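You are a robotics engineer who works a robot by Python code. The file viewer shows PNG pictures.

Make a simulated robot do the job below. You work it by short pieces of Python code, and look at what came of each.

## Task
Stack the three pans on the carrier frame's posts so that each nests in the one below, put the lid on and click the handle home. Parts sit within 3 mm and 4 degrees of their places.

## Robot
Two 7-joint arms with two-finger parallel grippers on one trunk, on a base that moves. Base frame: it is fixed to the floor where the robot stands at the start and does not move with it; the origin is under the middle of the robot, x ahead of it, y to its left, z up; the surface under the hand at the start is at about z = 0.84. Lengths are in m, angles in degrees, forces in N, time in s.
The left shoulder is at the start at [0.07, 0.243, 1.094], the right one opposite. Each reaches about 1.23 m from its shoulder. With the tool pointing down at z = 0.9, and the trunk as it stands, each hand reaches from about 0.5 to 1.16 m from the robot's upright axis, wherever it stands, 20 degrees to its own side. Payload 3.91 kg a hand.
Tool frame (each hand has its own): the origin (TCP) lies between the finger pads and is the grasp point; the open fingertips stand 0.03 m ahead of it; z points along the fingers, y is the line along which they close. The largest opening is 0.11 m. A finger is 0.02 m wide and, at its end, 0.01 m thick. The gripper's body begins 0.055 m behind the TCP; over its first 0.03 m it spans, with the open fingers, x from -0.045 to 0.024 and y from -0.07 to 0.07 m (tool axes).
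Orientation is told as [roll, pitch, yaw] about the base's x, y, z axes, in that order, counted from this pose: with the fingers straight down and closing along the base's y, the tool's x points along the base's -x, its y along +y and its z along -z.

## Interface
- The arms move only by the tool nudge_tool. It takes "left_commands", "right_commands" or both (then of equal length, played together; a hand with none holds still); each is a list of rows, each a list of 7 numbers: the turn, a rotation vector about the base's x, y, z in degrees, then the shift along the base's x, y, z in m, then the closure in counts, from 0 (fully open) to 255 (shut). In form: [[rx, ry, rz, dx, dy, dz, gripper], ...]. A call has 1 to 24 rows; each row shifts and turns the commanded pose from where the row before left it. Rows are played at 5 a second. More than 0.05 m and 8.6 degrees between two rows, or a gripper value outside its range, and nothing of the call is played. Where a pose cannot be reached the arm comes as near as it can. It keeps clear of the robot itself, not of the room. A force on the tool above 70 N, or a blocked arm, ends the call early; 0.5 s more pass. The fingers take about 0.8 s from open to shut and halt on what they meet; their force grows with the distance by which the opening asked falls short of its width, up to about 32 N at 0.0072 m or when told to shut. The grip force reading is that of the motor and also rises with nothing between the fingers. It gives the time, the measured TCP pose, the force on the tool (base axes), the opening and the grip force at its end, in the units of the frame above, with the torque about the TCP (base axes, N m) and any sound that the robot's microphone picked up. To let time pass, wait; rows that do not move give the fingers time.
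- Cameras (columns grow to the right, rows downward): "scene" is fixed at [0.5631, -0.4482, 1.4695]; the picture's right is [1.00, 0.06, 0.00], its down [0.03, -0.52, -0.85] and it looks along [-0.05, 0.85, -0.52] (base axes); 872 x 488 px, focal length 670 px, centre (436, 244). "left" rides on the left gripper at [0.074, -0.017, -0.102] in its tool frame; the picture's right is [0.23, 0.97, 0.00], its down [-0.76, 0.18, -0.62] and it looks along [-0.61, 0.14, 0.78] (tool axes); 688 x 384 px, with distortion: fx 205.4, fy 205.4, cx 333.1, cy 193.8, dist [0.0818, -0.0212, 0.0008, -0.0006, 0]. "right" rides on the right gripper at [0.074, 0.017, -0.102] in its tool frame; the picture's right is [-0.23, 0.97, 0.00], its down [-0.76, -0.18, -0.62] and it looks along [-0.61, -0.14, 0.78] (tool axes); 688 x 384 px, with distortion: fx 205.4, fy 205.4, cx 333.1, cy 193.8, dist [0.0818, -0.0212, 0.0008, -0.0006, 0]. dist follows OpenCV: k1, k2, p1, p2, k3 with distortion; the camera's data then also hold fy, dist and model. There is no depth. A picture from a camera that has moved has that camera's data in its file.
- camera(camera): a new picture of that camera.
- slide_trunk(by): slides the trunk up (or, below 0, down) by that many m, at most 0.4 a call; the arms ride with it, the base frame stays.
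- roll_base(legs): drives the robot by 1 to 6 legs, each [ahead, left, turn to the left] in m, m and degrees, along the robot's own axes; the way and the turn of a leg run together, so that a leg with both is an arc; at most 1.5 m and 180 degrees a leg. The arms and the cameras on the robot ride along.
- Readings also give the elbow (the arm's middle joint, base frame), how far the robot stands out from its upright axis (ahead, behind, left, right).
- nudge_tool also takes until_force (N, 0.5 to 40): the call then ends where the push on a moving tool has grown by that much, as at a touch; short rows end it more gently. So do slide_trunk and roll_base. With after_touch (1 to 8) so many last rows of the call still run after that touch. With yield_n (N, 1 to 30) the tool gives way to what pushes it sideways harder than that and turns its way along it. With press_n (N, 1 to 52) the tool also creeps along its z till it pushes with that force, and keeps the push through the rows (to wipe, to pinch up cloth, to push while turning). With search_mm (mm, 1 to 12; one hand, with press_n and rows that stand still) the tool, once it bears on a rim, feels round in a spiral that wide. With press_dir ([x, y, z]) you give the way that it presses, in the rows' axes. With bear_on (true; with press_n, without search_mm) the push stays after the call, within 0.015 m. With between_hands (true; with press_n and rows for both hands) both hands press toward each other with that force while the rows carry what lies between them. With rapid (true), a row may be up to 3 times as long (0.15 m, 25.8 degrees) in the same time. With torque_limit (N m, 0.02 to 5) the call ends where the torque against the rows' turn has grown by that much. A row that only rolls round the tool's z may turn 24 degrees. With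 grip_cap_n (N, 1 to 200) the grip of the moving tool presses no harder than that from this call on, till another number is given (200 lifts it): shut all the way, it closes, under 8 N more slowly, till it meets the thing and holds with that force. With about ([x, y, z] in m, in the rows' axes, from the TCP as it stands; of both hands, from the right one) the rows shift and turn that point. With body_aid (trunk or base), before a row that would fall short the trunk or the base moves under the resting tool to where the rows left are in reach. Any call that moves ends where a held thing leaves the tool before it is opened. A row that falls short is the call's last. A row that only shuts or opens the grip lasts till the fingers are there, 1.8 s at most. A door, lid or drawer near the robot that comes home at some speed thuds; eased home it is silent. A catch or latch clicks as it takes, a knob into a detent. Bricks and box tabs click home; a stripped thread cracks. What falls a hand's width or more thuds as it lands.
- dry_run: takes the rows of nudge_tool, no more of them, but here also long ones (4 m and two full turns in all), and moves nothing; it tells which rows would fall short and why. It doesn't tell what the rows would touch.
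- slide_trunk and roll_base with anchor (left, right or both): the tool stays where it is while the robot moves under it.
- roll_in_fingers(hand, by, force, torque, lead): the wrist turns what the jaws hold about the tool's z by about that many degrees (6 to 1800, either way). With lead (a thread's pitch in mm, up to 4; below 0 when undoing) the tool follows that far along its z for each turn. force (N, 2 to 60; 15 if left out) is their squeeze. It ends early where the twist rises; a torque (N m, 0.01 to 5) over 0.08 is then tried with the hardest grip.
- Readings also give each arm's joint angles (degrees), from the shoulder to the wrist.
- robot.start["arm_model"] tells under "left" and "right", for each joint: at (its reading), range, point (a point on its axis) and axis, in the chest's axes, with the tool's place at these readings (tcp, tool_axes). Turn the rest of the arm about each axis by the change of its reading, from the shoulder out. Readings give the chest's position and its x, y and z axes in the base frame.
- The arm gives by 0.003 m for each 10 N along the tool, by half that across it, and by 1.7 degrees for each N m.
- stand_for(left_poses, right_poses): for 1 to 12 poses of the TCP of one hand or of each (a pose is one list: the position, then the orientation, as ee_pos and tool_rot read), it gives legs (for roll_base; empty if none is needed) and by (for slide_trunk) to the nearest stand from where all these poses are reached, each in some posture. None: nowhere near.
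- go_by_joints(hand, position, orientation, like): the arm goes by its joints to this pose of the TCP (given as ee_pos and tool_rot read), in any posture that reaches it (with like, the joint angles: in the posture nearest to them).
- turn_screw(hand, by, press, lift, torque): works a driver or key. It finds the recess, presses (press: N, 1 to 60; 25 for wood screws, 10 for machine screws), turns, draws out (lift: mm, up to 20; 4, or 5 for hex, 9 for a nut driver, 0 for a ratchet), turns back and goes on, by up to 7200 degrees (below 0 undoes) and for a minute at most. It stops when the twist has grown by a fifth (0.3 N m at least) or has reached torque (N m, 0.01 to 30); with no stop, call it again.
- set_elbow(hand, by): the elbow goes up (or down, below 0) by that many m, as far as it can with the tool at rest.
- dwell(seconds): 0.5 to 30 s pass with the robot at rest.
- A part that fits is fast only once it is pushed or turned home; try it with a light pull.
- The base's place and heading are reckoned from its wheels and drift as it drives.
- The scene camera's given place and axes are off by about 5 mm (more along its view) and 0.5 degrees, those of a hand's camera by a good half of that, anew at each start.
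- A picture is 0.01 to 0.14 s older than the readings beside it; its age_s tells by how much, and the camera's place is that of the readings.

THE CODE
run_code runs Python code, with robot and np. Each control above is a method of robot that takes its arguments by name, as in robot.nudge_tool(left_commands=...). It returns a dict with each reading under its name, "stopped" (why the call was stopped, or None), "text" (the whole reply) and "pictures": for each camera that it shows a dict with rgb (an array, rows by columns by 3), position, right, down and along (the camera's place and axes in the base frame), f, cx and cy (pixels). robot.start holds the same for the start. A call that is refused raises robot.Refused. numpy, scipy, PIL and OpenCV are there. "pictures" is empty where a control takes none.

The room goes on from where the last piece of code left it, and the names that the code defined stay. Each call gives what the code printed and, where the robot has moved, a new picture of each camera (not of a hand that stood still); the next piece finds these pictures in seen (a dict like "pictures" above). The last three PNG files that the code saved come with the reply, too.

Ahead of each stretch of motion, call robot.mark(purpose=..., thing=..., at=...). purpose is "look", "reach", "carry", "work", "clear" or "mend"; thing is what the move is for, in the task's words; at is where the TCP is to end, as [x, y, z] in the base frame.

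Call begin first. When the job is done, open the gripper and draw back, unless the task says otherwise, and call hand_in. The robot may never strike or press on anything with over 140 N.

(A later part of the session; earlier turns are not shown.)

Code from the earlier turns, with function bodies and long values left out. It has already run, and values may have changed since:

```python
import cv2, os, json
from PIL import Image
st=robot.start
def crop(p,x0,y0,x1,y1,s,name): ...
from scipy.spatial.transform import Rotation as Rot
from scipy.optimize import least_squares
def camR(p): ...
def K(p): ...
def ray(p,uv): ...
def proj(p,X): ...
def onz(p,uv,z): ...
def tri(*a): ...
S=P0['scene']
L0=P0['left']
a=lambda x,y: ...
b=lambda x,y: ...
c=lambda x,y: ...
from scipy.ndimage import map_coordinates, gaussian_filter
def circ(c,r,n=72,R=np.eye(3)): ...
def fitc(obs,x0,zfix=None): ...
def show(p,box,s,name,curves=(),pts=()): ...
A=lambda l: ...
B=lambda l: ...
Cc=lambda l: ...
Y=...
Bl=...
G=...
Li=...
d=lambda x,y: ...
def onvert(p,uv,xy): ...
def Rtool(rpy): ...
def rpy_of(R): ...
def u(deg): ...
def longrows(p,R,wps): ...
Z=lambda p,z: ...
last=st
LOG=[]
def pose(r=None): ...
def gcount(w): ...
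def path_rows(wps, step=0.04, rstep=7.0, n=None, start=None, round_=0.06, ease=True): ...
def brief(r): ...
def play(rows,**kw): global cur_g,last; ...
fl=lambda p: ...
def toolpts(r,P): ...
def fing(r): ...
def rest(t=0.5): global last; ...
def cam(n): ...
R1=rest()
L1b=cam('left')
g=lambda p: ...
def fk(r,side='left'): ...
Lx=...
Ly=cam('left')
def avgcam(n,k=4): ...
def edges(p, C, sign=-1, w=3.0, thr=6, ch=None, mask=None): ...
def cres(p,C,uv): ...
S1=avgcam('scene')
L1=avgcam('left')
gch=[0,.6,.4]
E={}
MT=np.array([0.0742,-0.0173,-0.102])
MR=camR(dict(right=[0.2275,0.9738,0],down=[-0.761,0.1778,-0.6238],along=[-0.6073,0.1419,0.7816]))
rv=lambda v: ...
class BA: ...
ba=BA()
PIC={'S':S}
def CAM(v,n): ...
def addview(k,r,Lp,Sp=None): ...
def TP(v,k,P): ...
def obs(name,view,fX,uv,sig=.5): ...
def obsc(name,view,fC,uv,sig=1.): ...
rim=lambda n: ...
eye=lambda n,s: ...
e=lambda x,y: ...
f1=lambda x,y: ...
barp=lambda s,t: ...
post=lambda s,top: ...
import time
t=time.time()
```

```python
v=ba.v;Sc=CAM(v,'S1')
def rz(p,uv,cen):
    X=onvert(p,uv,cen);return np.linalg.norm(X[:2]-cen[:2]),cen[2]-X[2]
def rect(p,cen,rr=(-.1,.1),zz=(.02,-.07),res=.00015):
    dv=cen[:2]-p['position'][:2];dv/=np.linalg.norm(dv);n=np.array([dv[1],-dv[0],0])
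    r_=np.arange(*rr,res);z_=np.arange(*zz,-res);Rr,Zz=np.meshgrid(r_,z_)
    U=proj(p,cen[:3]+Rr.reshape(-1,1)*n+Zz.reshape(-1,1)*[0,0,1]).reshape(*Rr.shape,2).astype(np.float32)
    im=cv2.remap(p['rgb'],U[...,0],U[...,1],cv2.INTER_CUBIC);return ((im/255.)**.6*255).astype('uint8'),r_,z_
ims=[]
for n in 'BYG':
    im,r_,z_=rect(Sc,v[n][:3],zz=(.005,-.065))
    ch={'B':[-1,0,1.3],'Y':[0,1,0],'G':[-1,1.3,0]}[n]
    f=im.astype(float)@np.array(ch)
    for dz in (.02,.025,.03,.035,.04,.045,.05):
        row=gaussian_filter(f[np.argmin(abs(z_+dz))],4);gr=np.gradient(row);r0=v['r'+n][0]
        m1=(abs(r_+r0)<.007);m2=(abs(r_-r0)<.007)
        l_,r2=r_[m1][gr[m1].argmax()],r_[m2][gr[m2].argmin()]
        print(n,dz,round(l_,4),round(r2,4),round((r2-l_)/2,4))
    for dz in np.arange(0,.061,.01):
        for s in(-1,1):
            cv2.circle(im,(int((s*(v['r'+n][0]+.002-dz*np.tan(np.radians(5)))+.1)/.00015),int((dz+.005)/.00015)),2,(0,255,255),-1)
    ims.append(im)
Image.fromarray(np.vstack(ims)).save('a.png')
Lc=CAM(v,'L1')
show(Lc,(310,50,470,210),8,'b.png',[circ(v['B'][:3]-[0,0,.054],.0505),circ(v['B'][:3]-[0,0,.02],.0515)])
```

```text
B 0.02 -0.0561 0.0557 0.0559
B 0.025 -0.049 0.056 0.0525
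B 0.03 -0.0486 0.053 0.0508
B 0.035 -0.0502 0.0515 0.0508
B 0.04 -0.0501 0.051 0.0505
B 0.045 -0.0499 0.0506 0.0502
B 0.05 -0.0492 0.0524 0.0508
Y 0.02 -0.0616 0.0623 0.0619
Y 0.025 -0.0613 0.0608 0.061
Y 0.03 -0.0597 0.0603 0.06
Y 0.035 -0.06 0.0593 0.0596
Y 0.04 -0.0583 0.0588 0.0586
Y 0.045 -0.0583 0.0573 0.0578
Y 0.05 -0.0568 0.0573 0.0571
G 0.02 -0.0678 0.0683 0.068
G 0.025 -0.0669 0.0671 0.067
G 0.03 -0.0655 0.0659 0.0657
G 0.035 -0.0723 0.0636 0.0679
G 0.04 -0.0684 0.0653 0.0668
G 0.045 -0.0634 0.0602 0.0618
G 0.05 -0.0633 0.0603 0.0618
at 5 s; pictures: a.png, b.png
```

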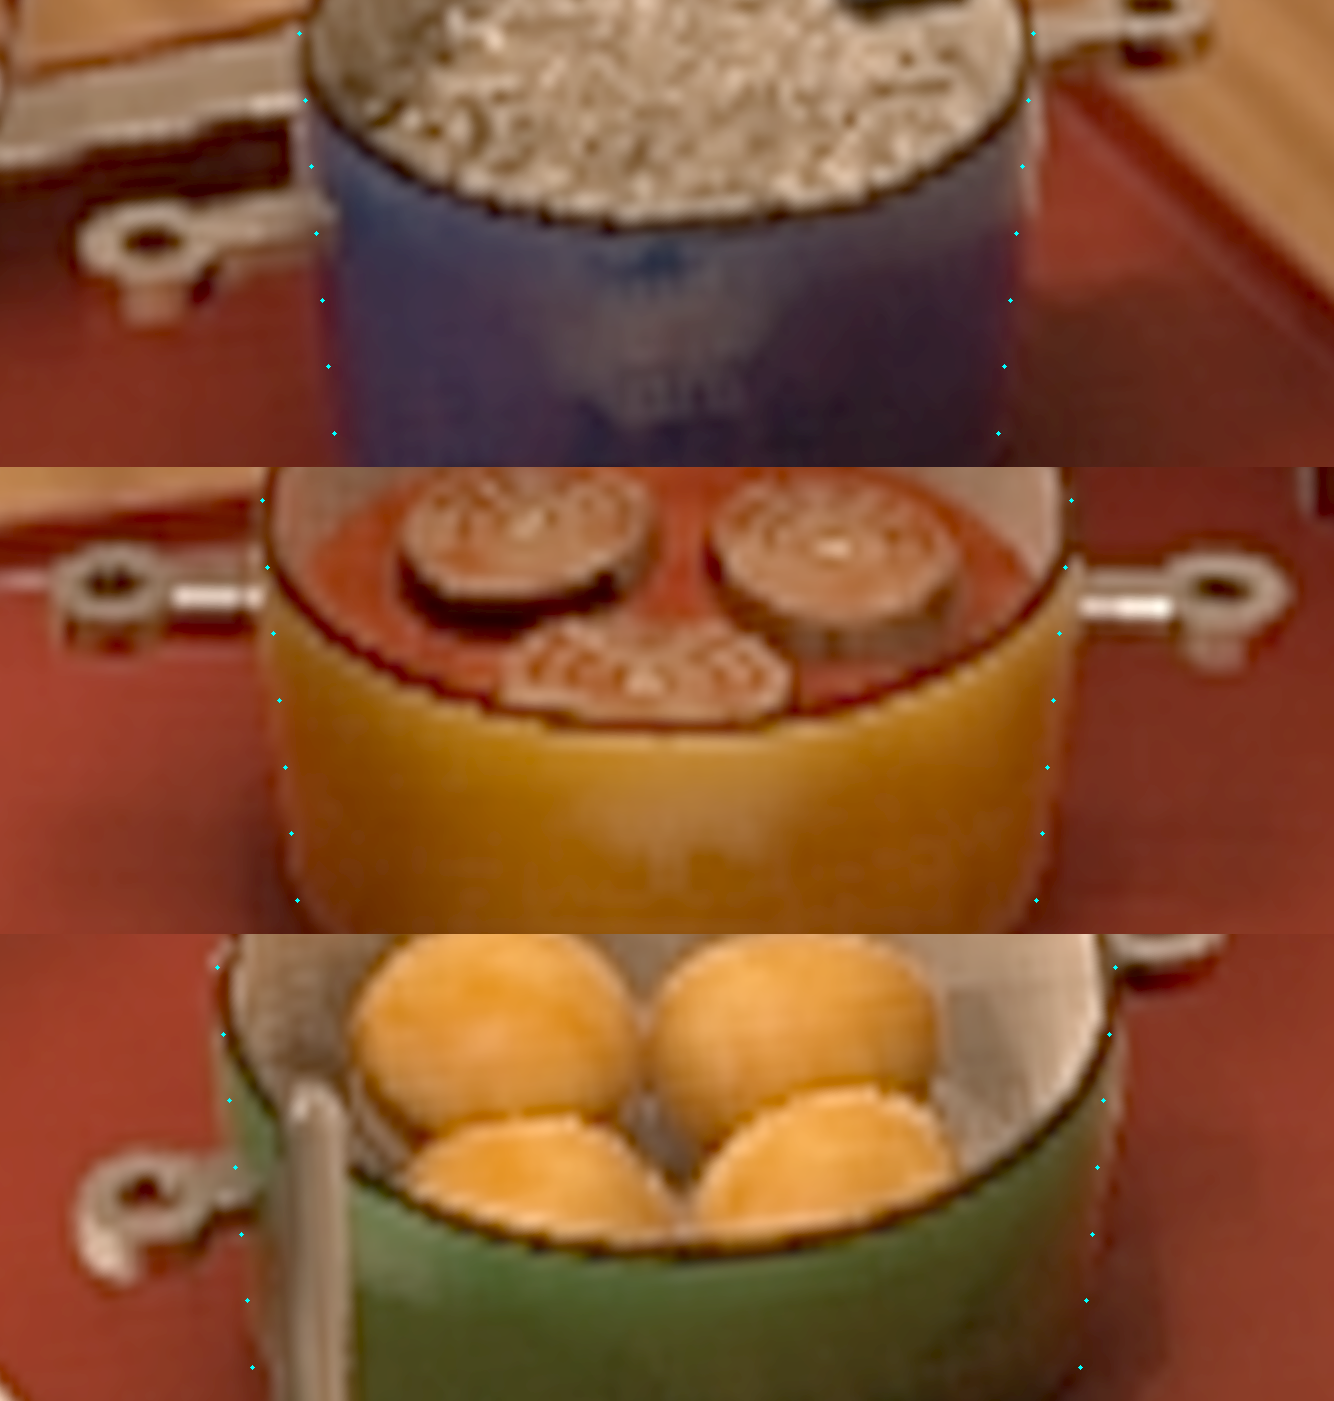

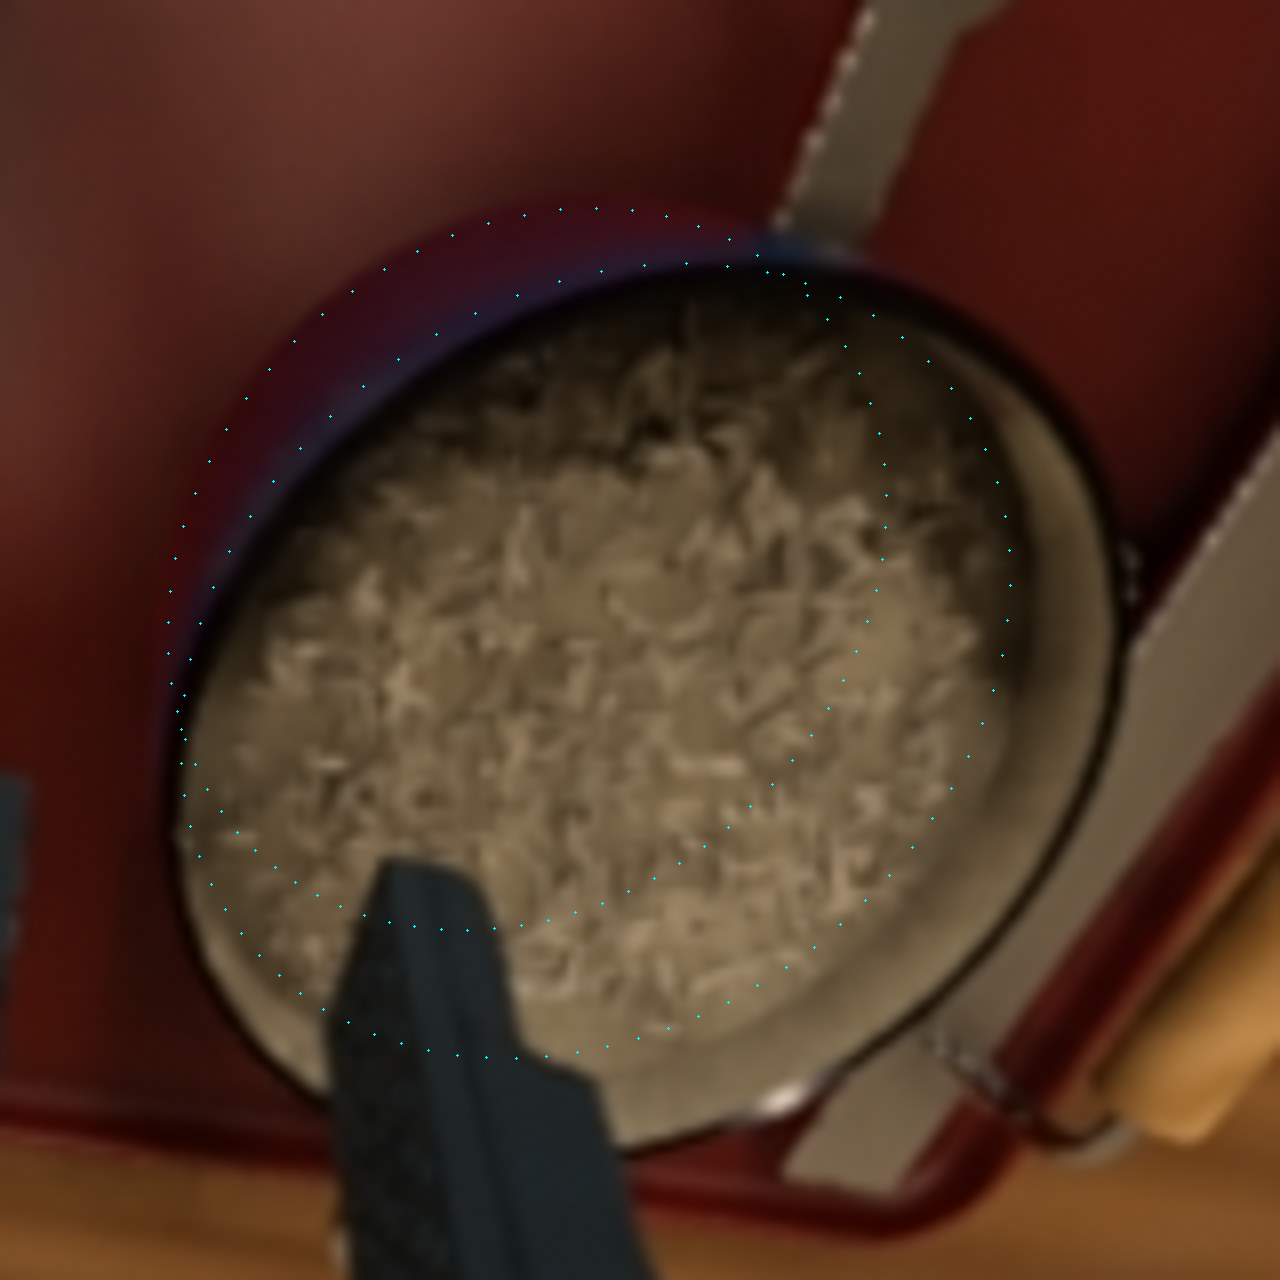

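```python
v=ba.v
gb=Z(v['B'][:3]-0.0543*u(v['B'][3]+90),v['B'][2]+0.016)
T=v['T1']
rows=path_rows([(gb+[0,0,.025],[0,0,v['B'][3]],gcount(.02)),(gb,[0,0,v['B'][3]],gcount(.018))],step=.015,rstep=3,start=(T[:3],T[3:]),round_=.01)
robot.mark(purpose='reach',thing='blue pan',at=fl(gb))
r=play(rows);print(gb,fk(r))
L2=avgcam('left');S2=avgcam('scene');addview(2,last,L2,S2)
Lc=CAM(ba.v,'L2');print(ba.v['T2'])
show(Lc,(280,0,560,240),5,'a.png',[rim('B')(ba.v),circ(eye('B',-1)(ba.v),.005,24),circ(eye('B',1)(ba.v),.005,24)])
```

```text
stopped None; clock 6.5; left_ee_pos [0.7017, 0.6417, 0.9211]; left_tool_rot [0.2, -0.5, 19.5]; left_ft_force [-0.1, -0.7, 3.7]; left_torque [0.02, 0.03, -0.01]; left_opening 0.0178; left_finger_force 0.1; left_joint angles [-47.4, 104.9, 41.7, 98.6, 98.2, -81.4, 37.9]; left_elbow [0.2097, 0.7586, 1.1852]; left joints allow a turn about the tool's z of [210.0, -130.0]; 
[0.7003 0.6434 0.9205] (array([0.6945, 0.6378, 0.9292]), array([ 0.31  , -0.8906, 19.3214]))
[ 0.7012  0.6419  0.9205  0.2028 -0.4766 19.4858]
at 7 s; pictures: scene, left, a.png
```

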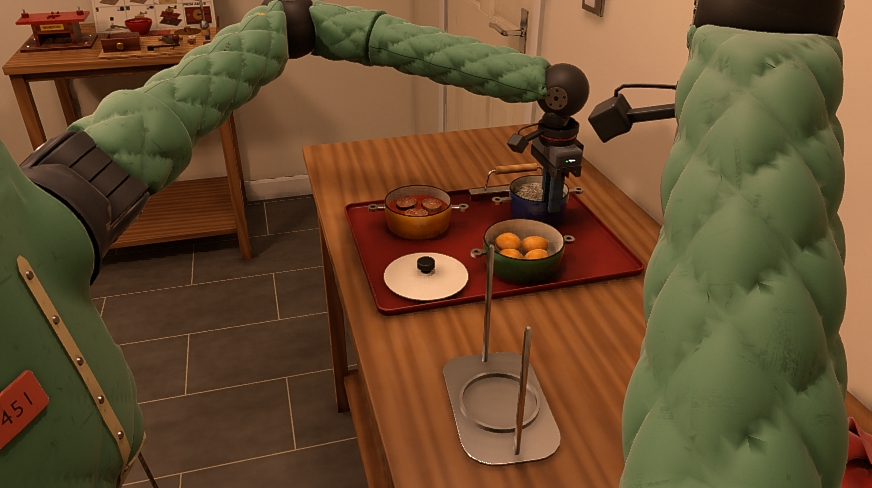

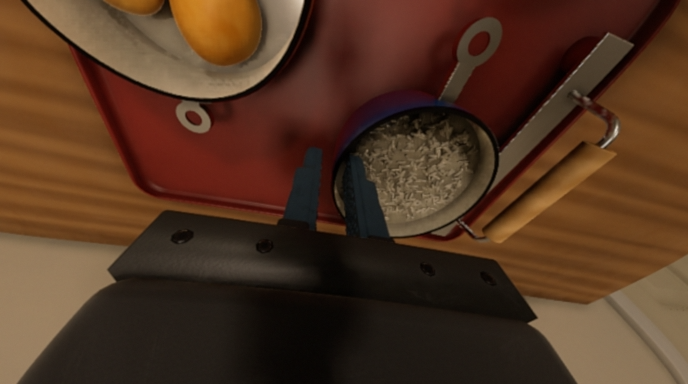

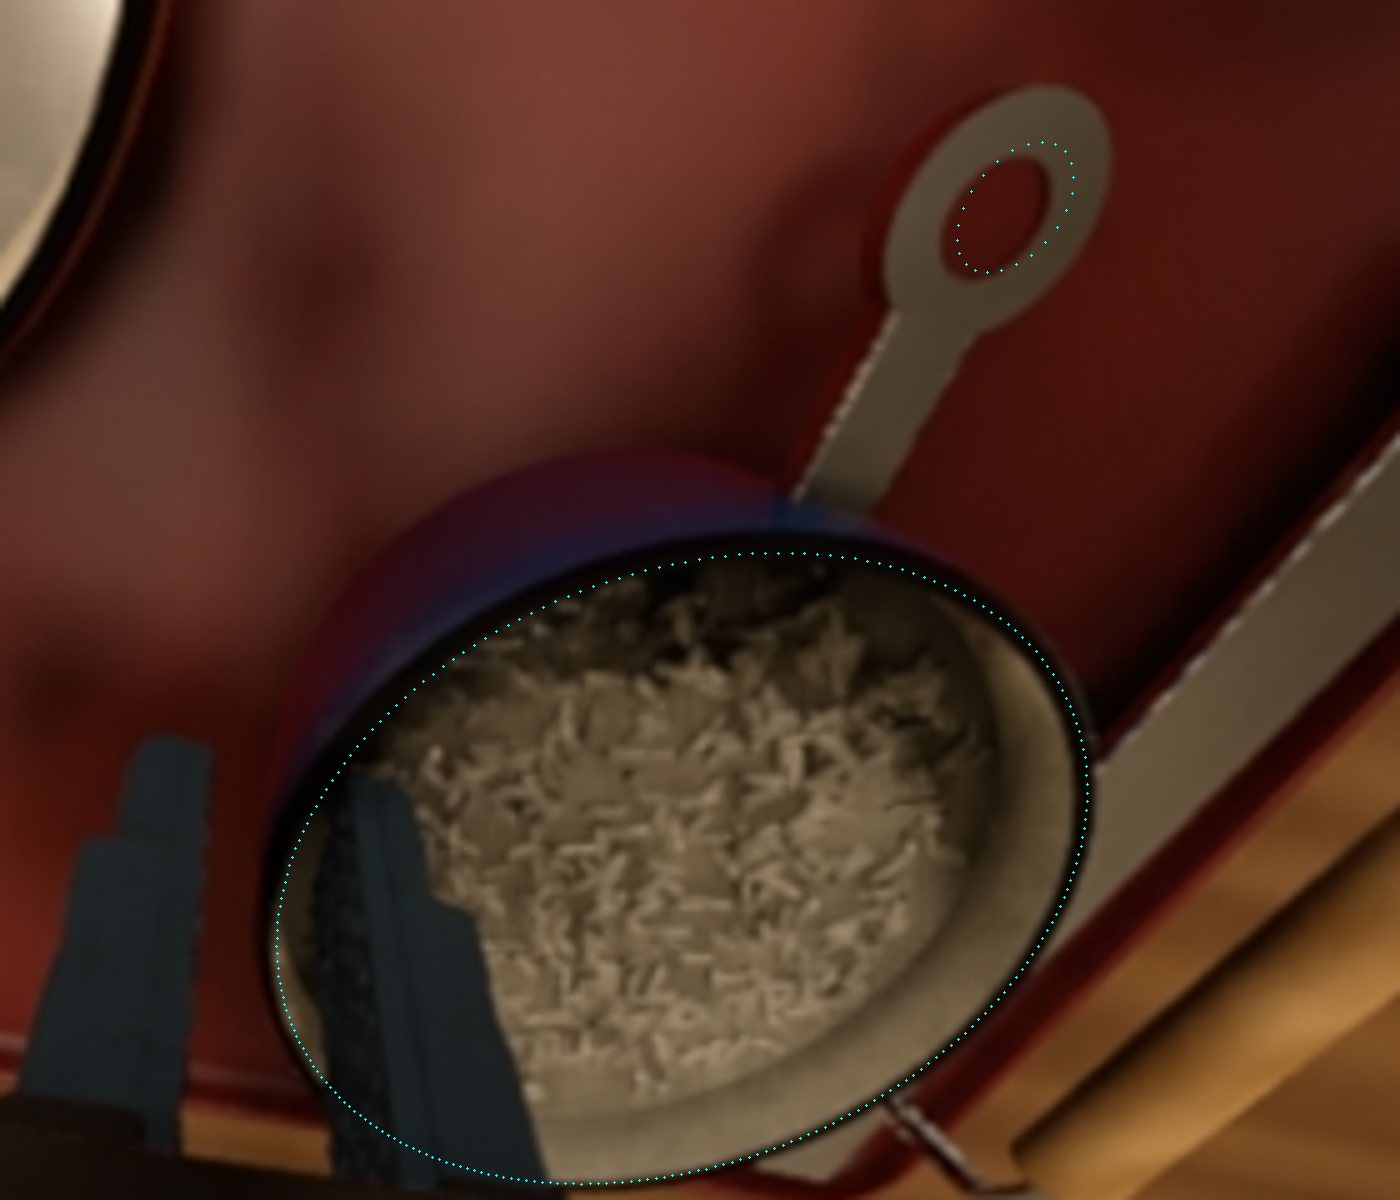

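```python
r=rest()
v=ba.v;Lc=CAM(v,'L2')
fm=lambda q:(335<q[0]<400 and q[1]>145 and q[0]>343) or (q[1]<150 and q[0]<470) or q[1]>232
E2=edges(Lc,circ(v['B'][:3],v['rB'][0]),ch=gch,mask=fm)
obsc('rimB','L2',rim('B'),E2)
E2g=edges(Lc,circ(v['G'][:3],v['rG'][0]),w=5,ch=gch);obsc('rimG','L2',rim('G'),E2g)
ba.add('re',[.005,.0105])
def eye_edges(p,cen,w=3.5,R=np.eye(3),stem=None):
    c0=np.array(cen)
    ei=edges(p,circ(c0,.0048,24,R),sign=1,w=w,ch=gch,thr=4)
    sp=proj(p,c0+.0105*stem) ; rad=np.linalg.norm(sp-proj(p,c0))*.75
    eo=edges(p,circ(c0,.010,24,R),sign=-1,w=w,ch=gch,thr=4,mask=lambda q:np.linalg.norm(q-sp)<rad)
    return ei,eo
pts=[E2,E2g]
for n,s,vw,uv in(('B',-1,'L2',(478.6,43.2)),('G',1,'L2',(193,117)),('B',-1,'L1',f1(1090,118)),('G',1,'L1',f1(415,314))):
    p=CAM(v,vw);ei,eo=eye_edges(p,onz(p,uv,eye(n,s)(v)[2]),stem=-s*u(v[n][3]),w=2.5)
    obsc('ei'+n,vw,(lambda n,s:lambda v:circ(eye(n,s)(v),v['re'][0],120))(n,s),ei);obsc('eo'+n,vw,(lambda n,s:lambda v:circ(eye(n,s)(v),v['re'][1],120))(n,s),eo)
    if vw=='L2':pts+=[ei,eo]
obs('bar-11','L2',barp(-1,1),(633.5,42.5),1);obs('bar-1-1','L2',barp(-1,-1),(608.5,31.5),1)
ba.solve()
v=ba.v;T=v['T2'];print('pan in tool',(v['B'][:3]-T[:3])@Rtool(T[3:]))
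show(CAM(v,'L2'),(150,0,660,250),3,'a.png',[rim('B')(v),[barp(s,t)(v) for s in(-1,1) for t in(-1,1)]],pts=np.vstack(pts))
```

```text
stopped None; clock 7.0; left_ee_pos [0.7017, 0.6417, 0.9211]; left_tool_rot [0.2, -0.4, 19.5]; left_ft_force [0.3, -0.5, 3.4]; left_torque [-0.01, 0.05, 0.03]; left_opening 0.0178; left_finger_force 0.0; left_joint angles [-47.4, 104.9, 41.7, 98.6, 98.2, -81.4, 37.9]; left_elbow [0.2097, 0.7586, 1.1852]; left_mean force [0.38, -0.53, 3.02]; right_mean force [0.05, -0.11, -0.41]; 
sc [ 0.0004  0.0003  0.0002  0.0657 -0.2292  0.2317] +- [0.0028 0.0039 0.0029 0.1302 0.1113 0.1465]
hc [ 0.0007  0.0001  0.     -0.0636  0.0071  0.1501] +- [0.0006 0.0005 0.0009 0.1416 0.1402 0.1492]
T0 [ 0.4684  0.6402  1.1052  0.0398  0.0495 -0.0256] +- [0.0008 0.0007 0.0007 0.096  0.0937 0.0861]
T1 [ 0.7026  0.6376  0.9754  4.9429  0.216  19.3415] +- [0.0006 0.0006 0.0006 0.0884 0.0933 0.0857]
H [0.0831] +- [0.0003]
edz [0.0125] +- [0.0003]
Y [0.4588 0.638  0.8991 4.8454] +- [0.0009 0.0008 0.0011 0.4108]
rY [0.0588] +- [0.0002]
B [ 0.6828  0.6948  0.9041 19.4427] +- [0.0008 0.0008 0.001  0.2343]
rB [0.0532] +- [0.0002]
G [ 0.647   0.5221  0.8952 19.6649] +- [0.0008 0.0008 0.001  0.2375]
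rG [0.0654] +- [0.0003]
L [0.4874 0.4649 0.8519] +- [0.0009 0.001  0.0012]
rL [0.0694] +- [0.0003]
ft [0.0095 0.001  0.0298] +- [0.0003 0.0003 0.0005]
Hd [ 0.6413  0.7779  0.8622 16.6671] +- [0.001  0.0013 0.0014 0.3544]
bar [0.0934 0.0106] +- [0.0007 0.0003]
F [  0.6047   0.1895   0.8435 103.4012] +- [0.0013 0.0021 0.0017 0.2895]
ztop [1.0337] +- [0.0015]
T2 [ 0.7006  0.6421  0.921   0.1655 -0.4679 19.4009] +- [0.0006 0.0006 0.0006 0.0894 0.0932 0.0872]
re [0.0048 0.0099] +- [0.0001 0.0001]
{'eyeG-1@L0': 1.5, 'rimG@L2': 2.6}
pan in tool [-0.0006  0.0555  0.0171]
at 7 s; pictures: scene, a.png
```

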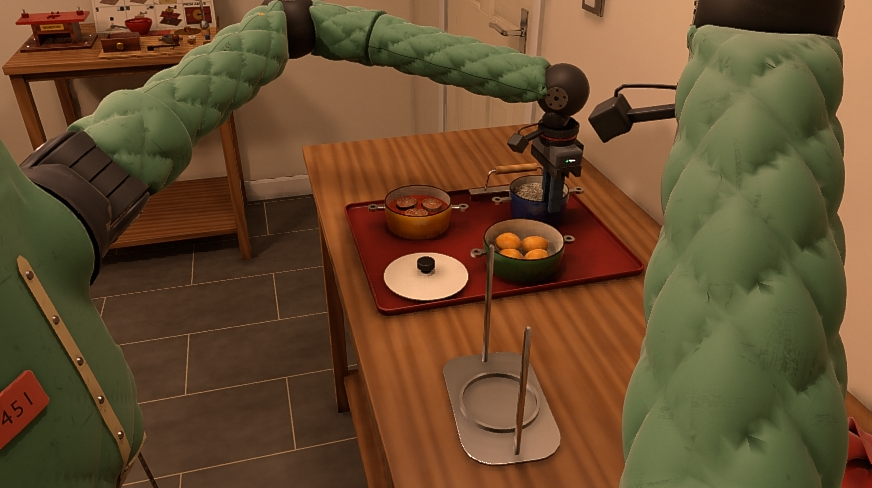

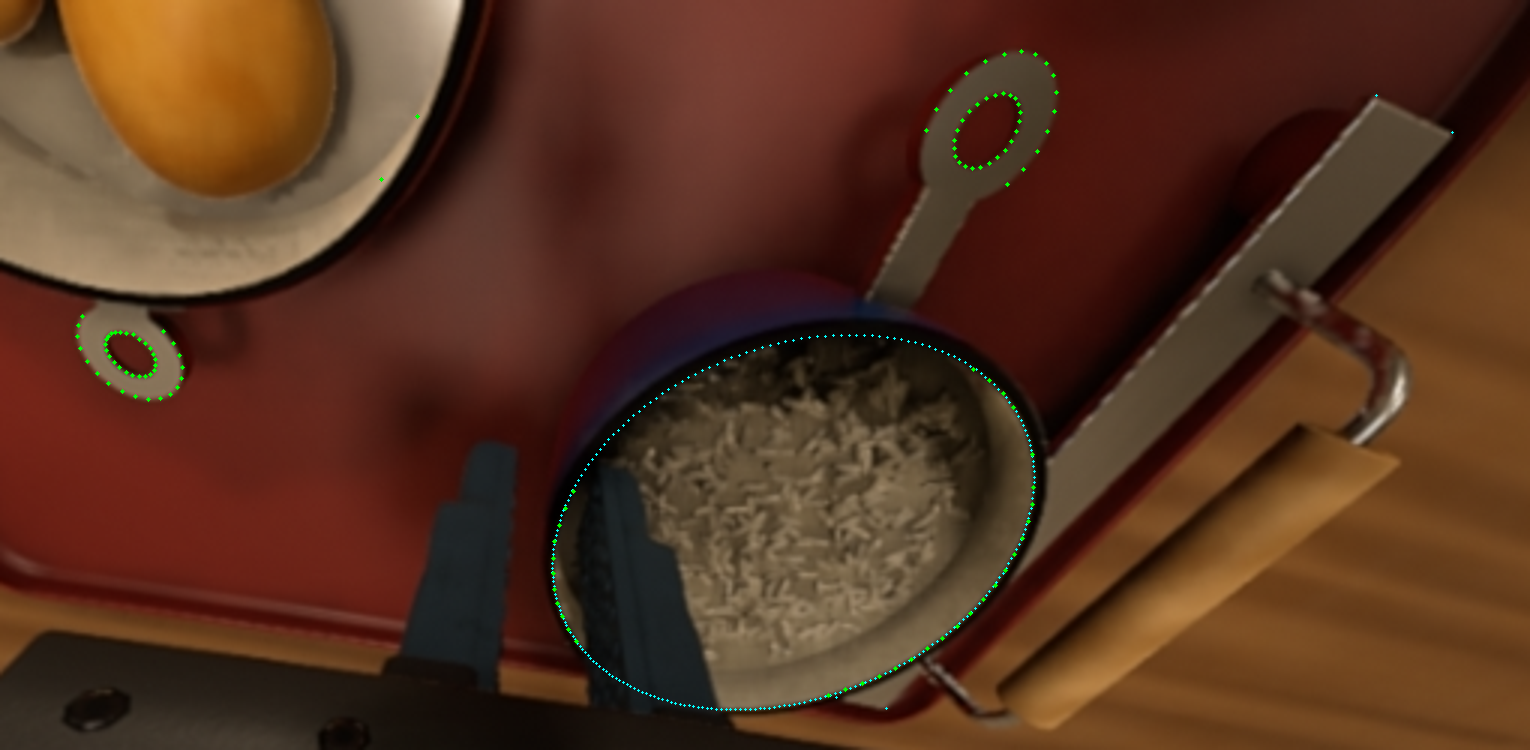

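```python
del ba.t['rimG@L2']
dd=0.001*u(109.4)
r=play([[0,0,0,float(dd[0]),float(dd[1]),0.0009,gcount(.01)],[0,0,0,0,0,0,255]])
Lg=avgcam('left',2)
if not r['stopped'] and r['left_finger_force']>10:
    p,rp=pose()
    robot.mark(purpose='carry',thing='blue pan',at=fl(Z(v['F'][:3]-0.0545*u(13.4),0.92)))
    r=play(path_rows([(p+[0,0,.06],rp,255)],step=.015))
    L3=avgcam('left');S3=avgcam('scene')
    show(S3,(480,100,620,240),8,'a.png')
```

```text
stopped None; clock 7.5; left_ee_pos [0.6991, 0.6439, 0.921]; left_tool_rot [0.1, -0.4, 19.4]; left_ft_force [1.0, 0.7, 1.5]; left_torque [0.0, 0.04, -0.01]; left_opening 0.0035; left_finger_force 31.9; left_joint angles [-47.3, 104.8, 41.7, 98.6, 98.3, -81.5, 37.8]; left_elbow [0.2097, 0.7586, 1.1852]; left joints allow a turn about the tool's z of [210.0, -130.0]; 
stopped None; clock 9.4; left_ee_pos [0.7, 0.6429, 0.9809]; left_tool_rot [-0.2, -0.3, 19.4]; left_ft_force [0.4, -0.2, -2.7]; left_torque [-0.16, -0.04, -0.02]; left_opening 0.0035; left_finger_force 31.5; left_joint angles [-42.6, 105.1, 42.4, 98.0, 100.3, -86.5, 37.4]; left_elbow [0.2008, 0.7562, 1.1958]; left joints allow a turn about the tool's z of [210.0, -130.0];
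at 9 s; pictures: scene, left, a.png
```

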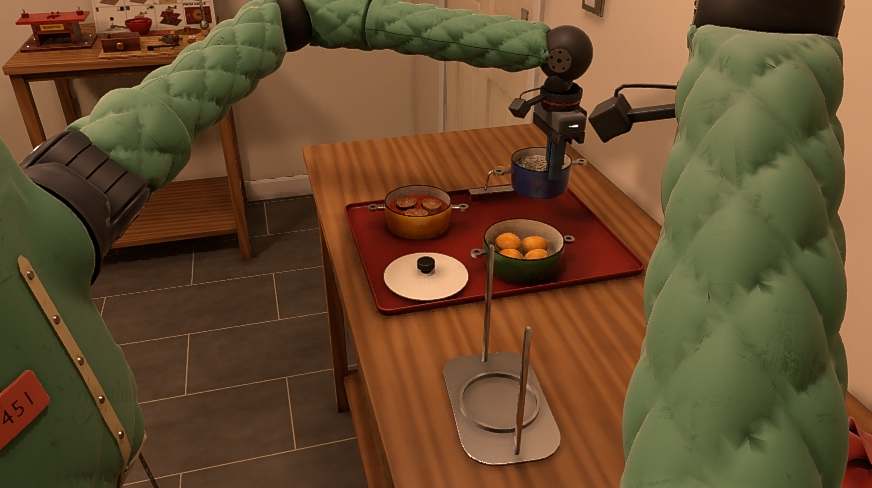

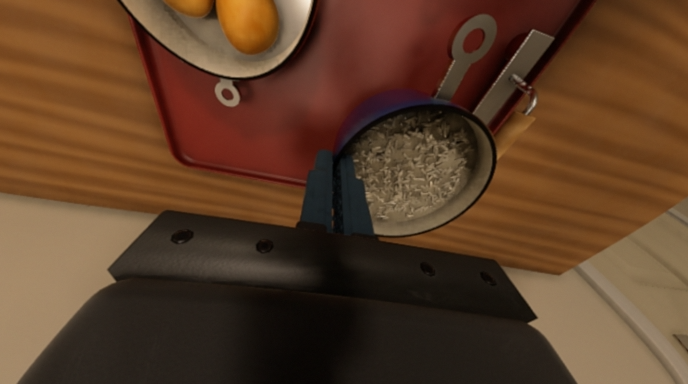

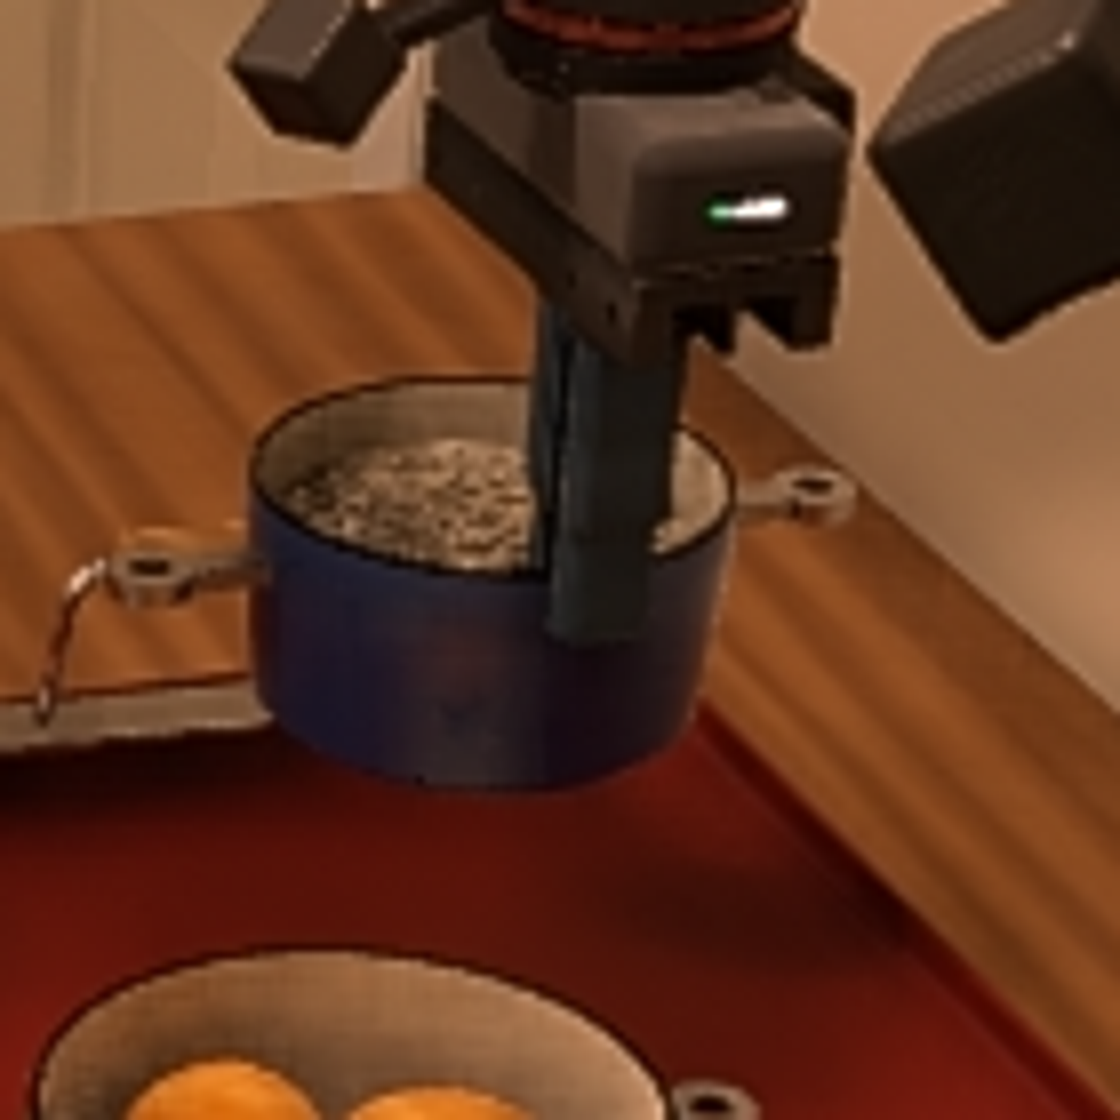

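```python
Ur=lambda rp:Rot.from_euler('xyz',rp,degrees=True).as_matrix()
def held(v,k,h):
    t=v['T'+str(k)];U=Ur(t[3:]);x=v[h];return t[:3]+U@x[:3],U@Ur(x[3:])
def hrim(k,h,n):
    def f(v): c_,R=held(v,k,h);return circ(c_,v['r'+n][0],240,R)
    return f
def heye(k,h,s):
    def f(v): c_,R=held(v,k,h);return c_+R@np.array([s*v['H'][0],0,-v['edz'][0]])
    return f
def heyec(k,h,s,i,n=120): return lambda v:circ(heye(k,h,s)(v),v['re'][i],n,held(v,k,h)[1])
def inpoly(poly): 
    P=np.array(poly,np.float32);return lambda q:cv2.pointPolygonTest(P,(float(q[0]),float(q[1])),False)>=0
fmask=inpoly([(312,145),(360,150),(385,232),(515,252),(545,320),(688,384),(0,384),(100,270),(160,205),(295,218)])
def fit_held(k,h,n,uv,extra=None,w=3.):
    vw='L'+str(k);v=ba.v;p=CAM(v,vw);c_,R=held(v,k,h)
    er=edges(p,hrim(k,h,n)(v)[::3],ch=gch,w=w,mask=lambda q:fmask(q) or (extra is not None and extra(q)))
    ei,eo=eye_edges(p,onz(p,uv,heye(k,h,-1)(v)[2]),stem=R[:,0],w=2.5,R=R)
    obsc('hrim',vw,hrim(k,h,n),er,.7);obsc('hei',vw,heyec(k,h,-1,0),ei,.7);obsc('heo',vw,heyec(k,h,-1,1),eo,.7)
    return np.vstack([er,ei,eo])
addview(3,last,L3,S3);ba.add('hB',[0,.0545,-.017,0,0,0],[.005]*3+[5]*3)
ex=lambda q:q[1]<160 and q[0]<462
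pts=fit_held(3,'hB','B',(474,40),ex,w=5)
obs('he-','S3',heye(3,'hB',-1),(480+152/8-.5,100+567/8-.5),.4);obs('he+','S3',heye(3,'hB',1),(480+813/8-.5,100+484/8-.5),.4)
ba.solve(['hB','T3'],verbose=False)
pts=fit_held(3,'hB','B',(474,40),ex)
es=edges(CAM(ba.v,'S3'),hrim(3,'hB','B')(ba.v)[::4],w=2,ch=gch,mask=lambda q:543<q[0]<567);obsc('hrim','S3',hrim(3,'hB','B'),es)
ba.solve(['hB','T3'])
show(CAM(ba.v,'L3'),(280,0,560,250),4.5,'a.png',[hrim(3,'hB','B')(ba.v),heyec(3,'hB',-1,0,30)(ba.v),heyec(3,'hB',1,0,30)(ba.v)],pts)
```

```text
hB [ 0.0001  0.0539 -0.0173 -0.4529  0.3964  1.01  ] +- [0.0001 0.0003 0.0004 0.454  0.2424 0.207 ]
T3 [ 0.6995  0.6427  0.9807 -0.1873 -0.3077 19.4078] +- [0.0004 0.0008 0.0005 0.0987 0.0972 0.0989]
{}
at 9 s; pictures: a.png
```

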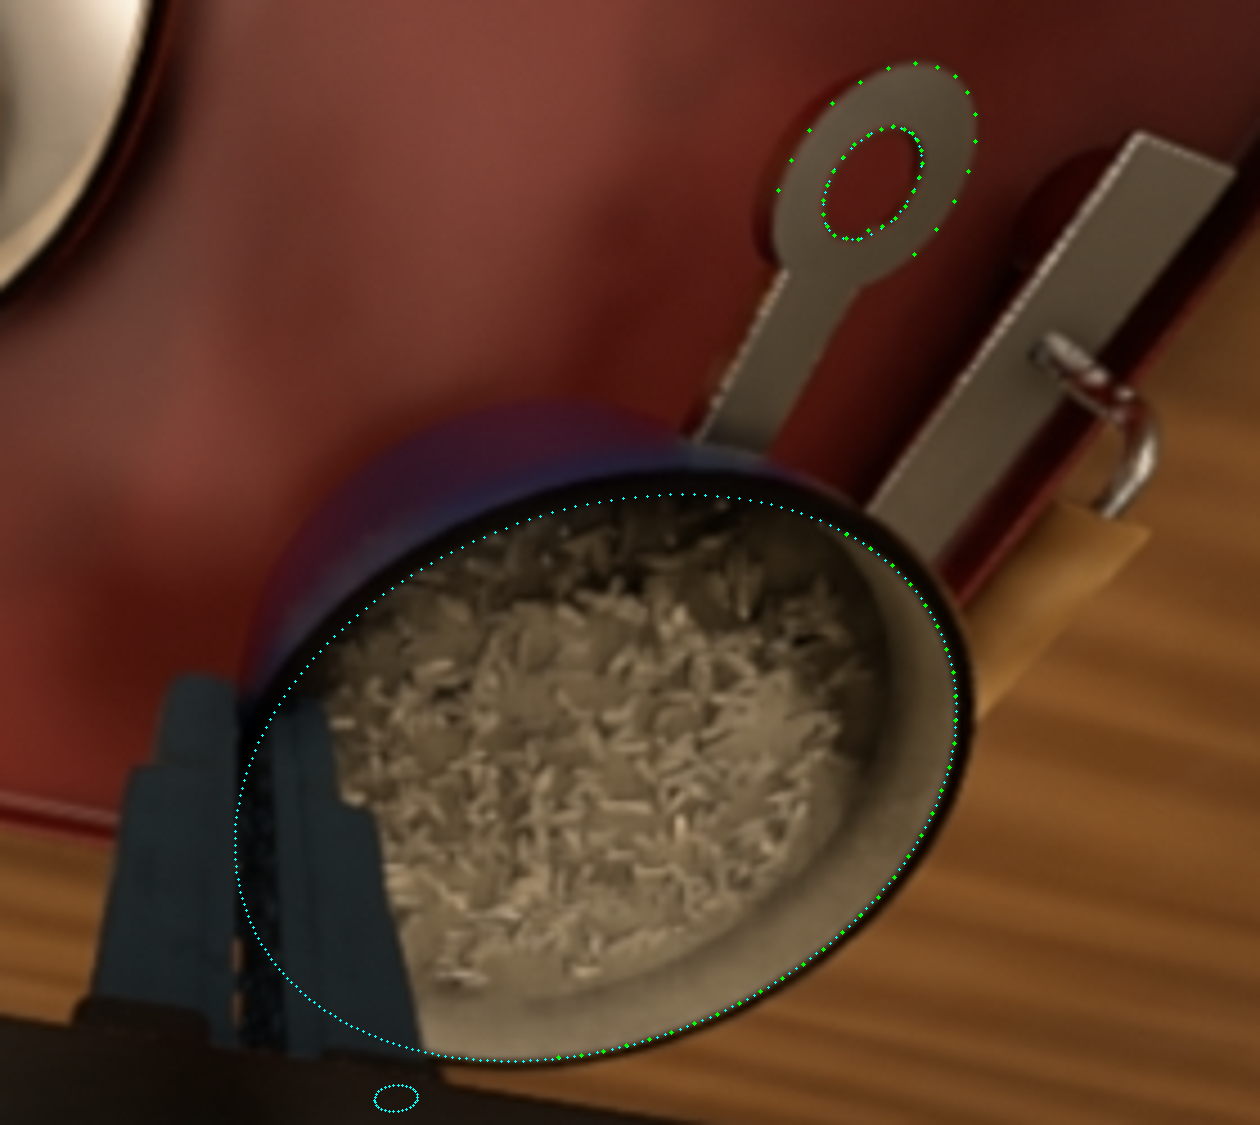

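```python
def target(h,zrim,v=None):
    v=v or ba.v;Rp=Ur([0,0,v['F'][3]-180]);U=Rp@Ur(v[h][3:]).T
    return Z(v['F'][:3],zrim)-U@v[h][:3],Rot.from_matrix(U).as_euler('xyz',degrees=True)
v=ba.v
pt,rt=target('hB',v['ztop'][0]+.0125+.004+.008);print(pt,rt)
T=v['T3']
rows=path_rows([(T[:3]+[-.02,-.06,.11],T[3:]+[0,0,-15],255),(Z(pt+[.05,.18,0],1.14),rt+[0,0,30],255),(Z(pt,1.14),rt,255),(pt,rt,255)],step=.033,start=(T[:3],T[3:]),round_=.05)
print(len(rows));dr=robot.dry_run(left_commands=rows)['text'];print(dr)
if dr.startswith('every'):
    r=play(rows)
    r=rest();L4=avgcam('left');S4=avgcam('scene');addview(4,last,L4,S4);v=ba.v;print(v['T4'],fk(r))
    def postline(s,v): return [Z(post(s,1)(v),z) for z in np.linspace(v['F'][2],v['ztop'][0],20)]
    cs=[heyec(4,'hB',s,0,24)(v) for s in(-1,1)]+[postline(s,v) for s in(-1,1)]
    show(CAM(v,'L4'),(300,0,560,240),5,'a.png',cs);show(CAM(v,'S4'),(440,200,600,370),7,'b.png',cs)
```

```text
[0.5519 0.1781 1.075 ] [  0.4598  -0.3883 -77.612 ]
21
every row is in reach
stopped None; clock 14.9; left_ee_pos [0.5529, 0.1794, 1.0743]; left_tool_rot [0.7, -0.4, -77.6]; left_ft_force [0.1, 0.4, -3.9]; left_torque [-0.05, 0.18, -0.01]; left_opening 0.0035; left_finger_force 31.6; left_joint angles [-45.1, 130.2, 62.3, 130.4, 115.5, -79.0, -6.2]; left_elbow [0.3489, 0.6339, 1.3471]; left joints allow a turn about the tool's z of [170.0, -190.0]; 
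stopped None; clock 15.4; left_ee_pos [0.5528, 0.1794, 1.0745]; left_tool_rot [0.7, -0.4, -77.6]; left_ft_force [-0.5, -0.2, -2.7]; left_torque [-0.06, 0.19, 0.02]; left_opening 0.0035; left_finger_force 32.6; left_joint angles [-45.1, 130.2, 62.3, 130.4, 115.5, -79.0, -6.1]; left_elbow [0.3489, 0.6339, 1.3471]; left_mean force [0.09, 0.1, -3.46]; right_mean force [0.19, -0.08, -0.01]; 
[  0.5528   0.1785   1.0748   0.7523  -0.3075 -77.6039] (array([0.5469, 0.1763, 1.0799]), array([  1.2073,  -0.1988, -77.445 ]))
at 15 s; pictures: scene, left, a.png, b.png
```

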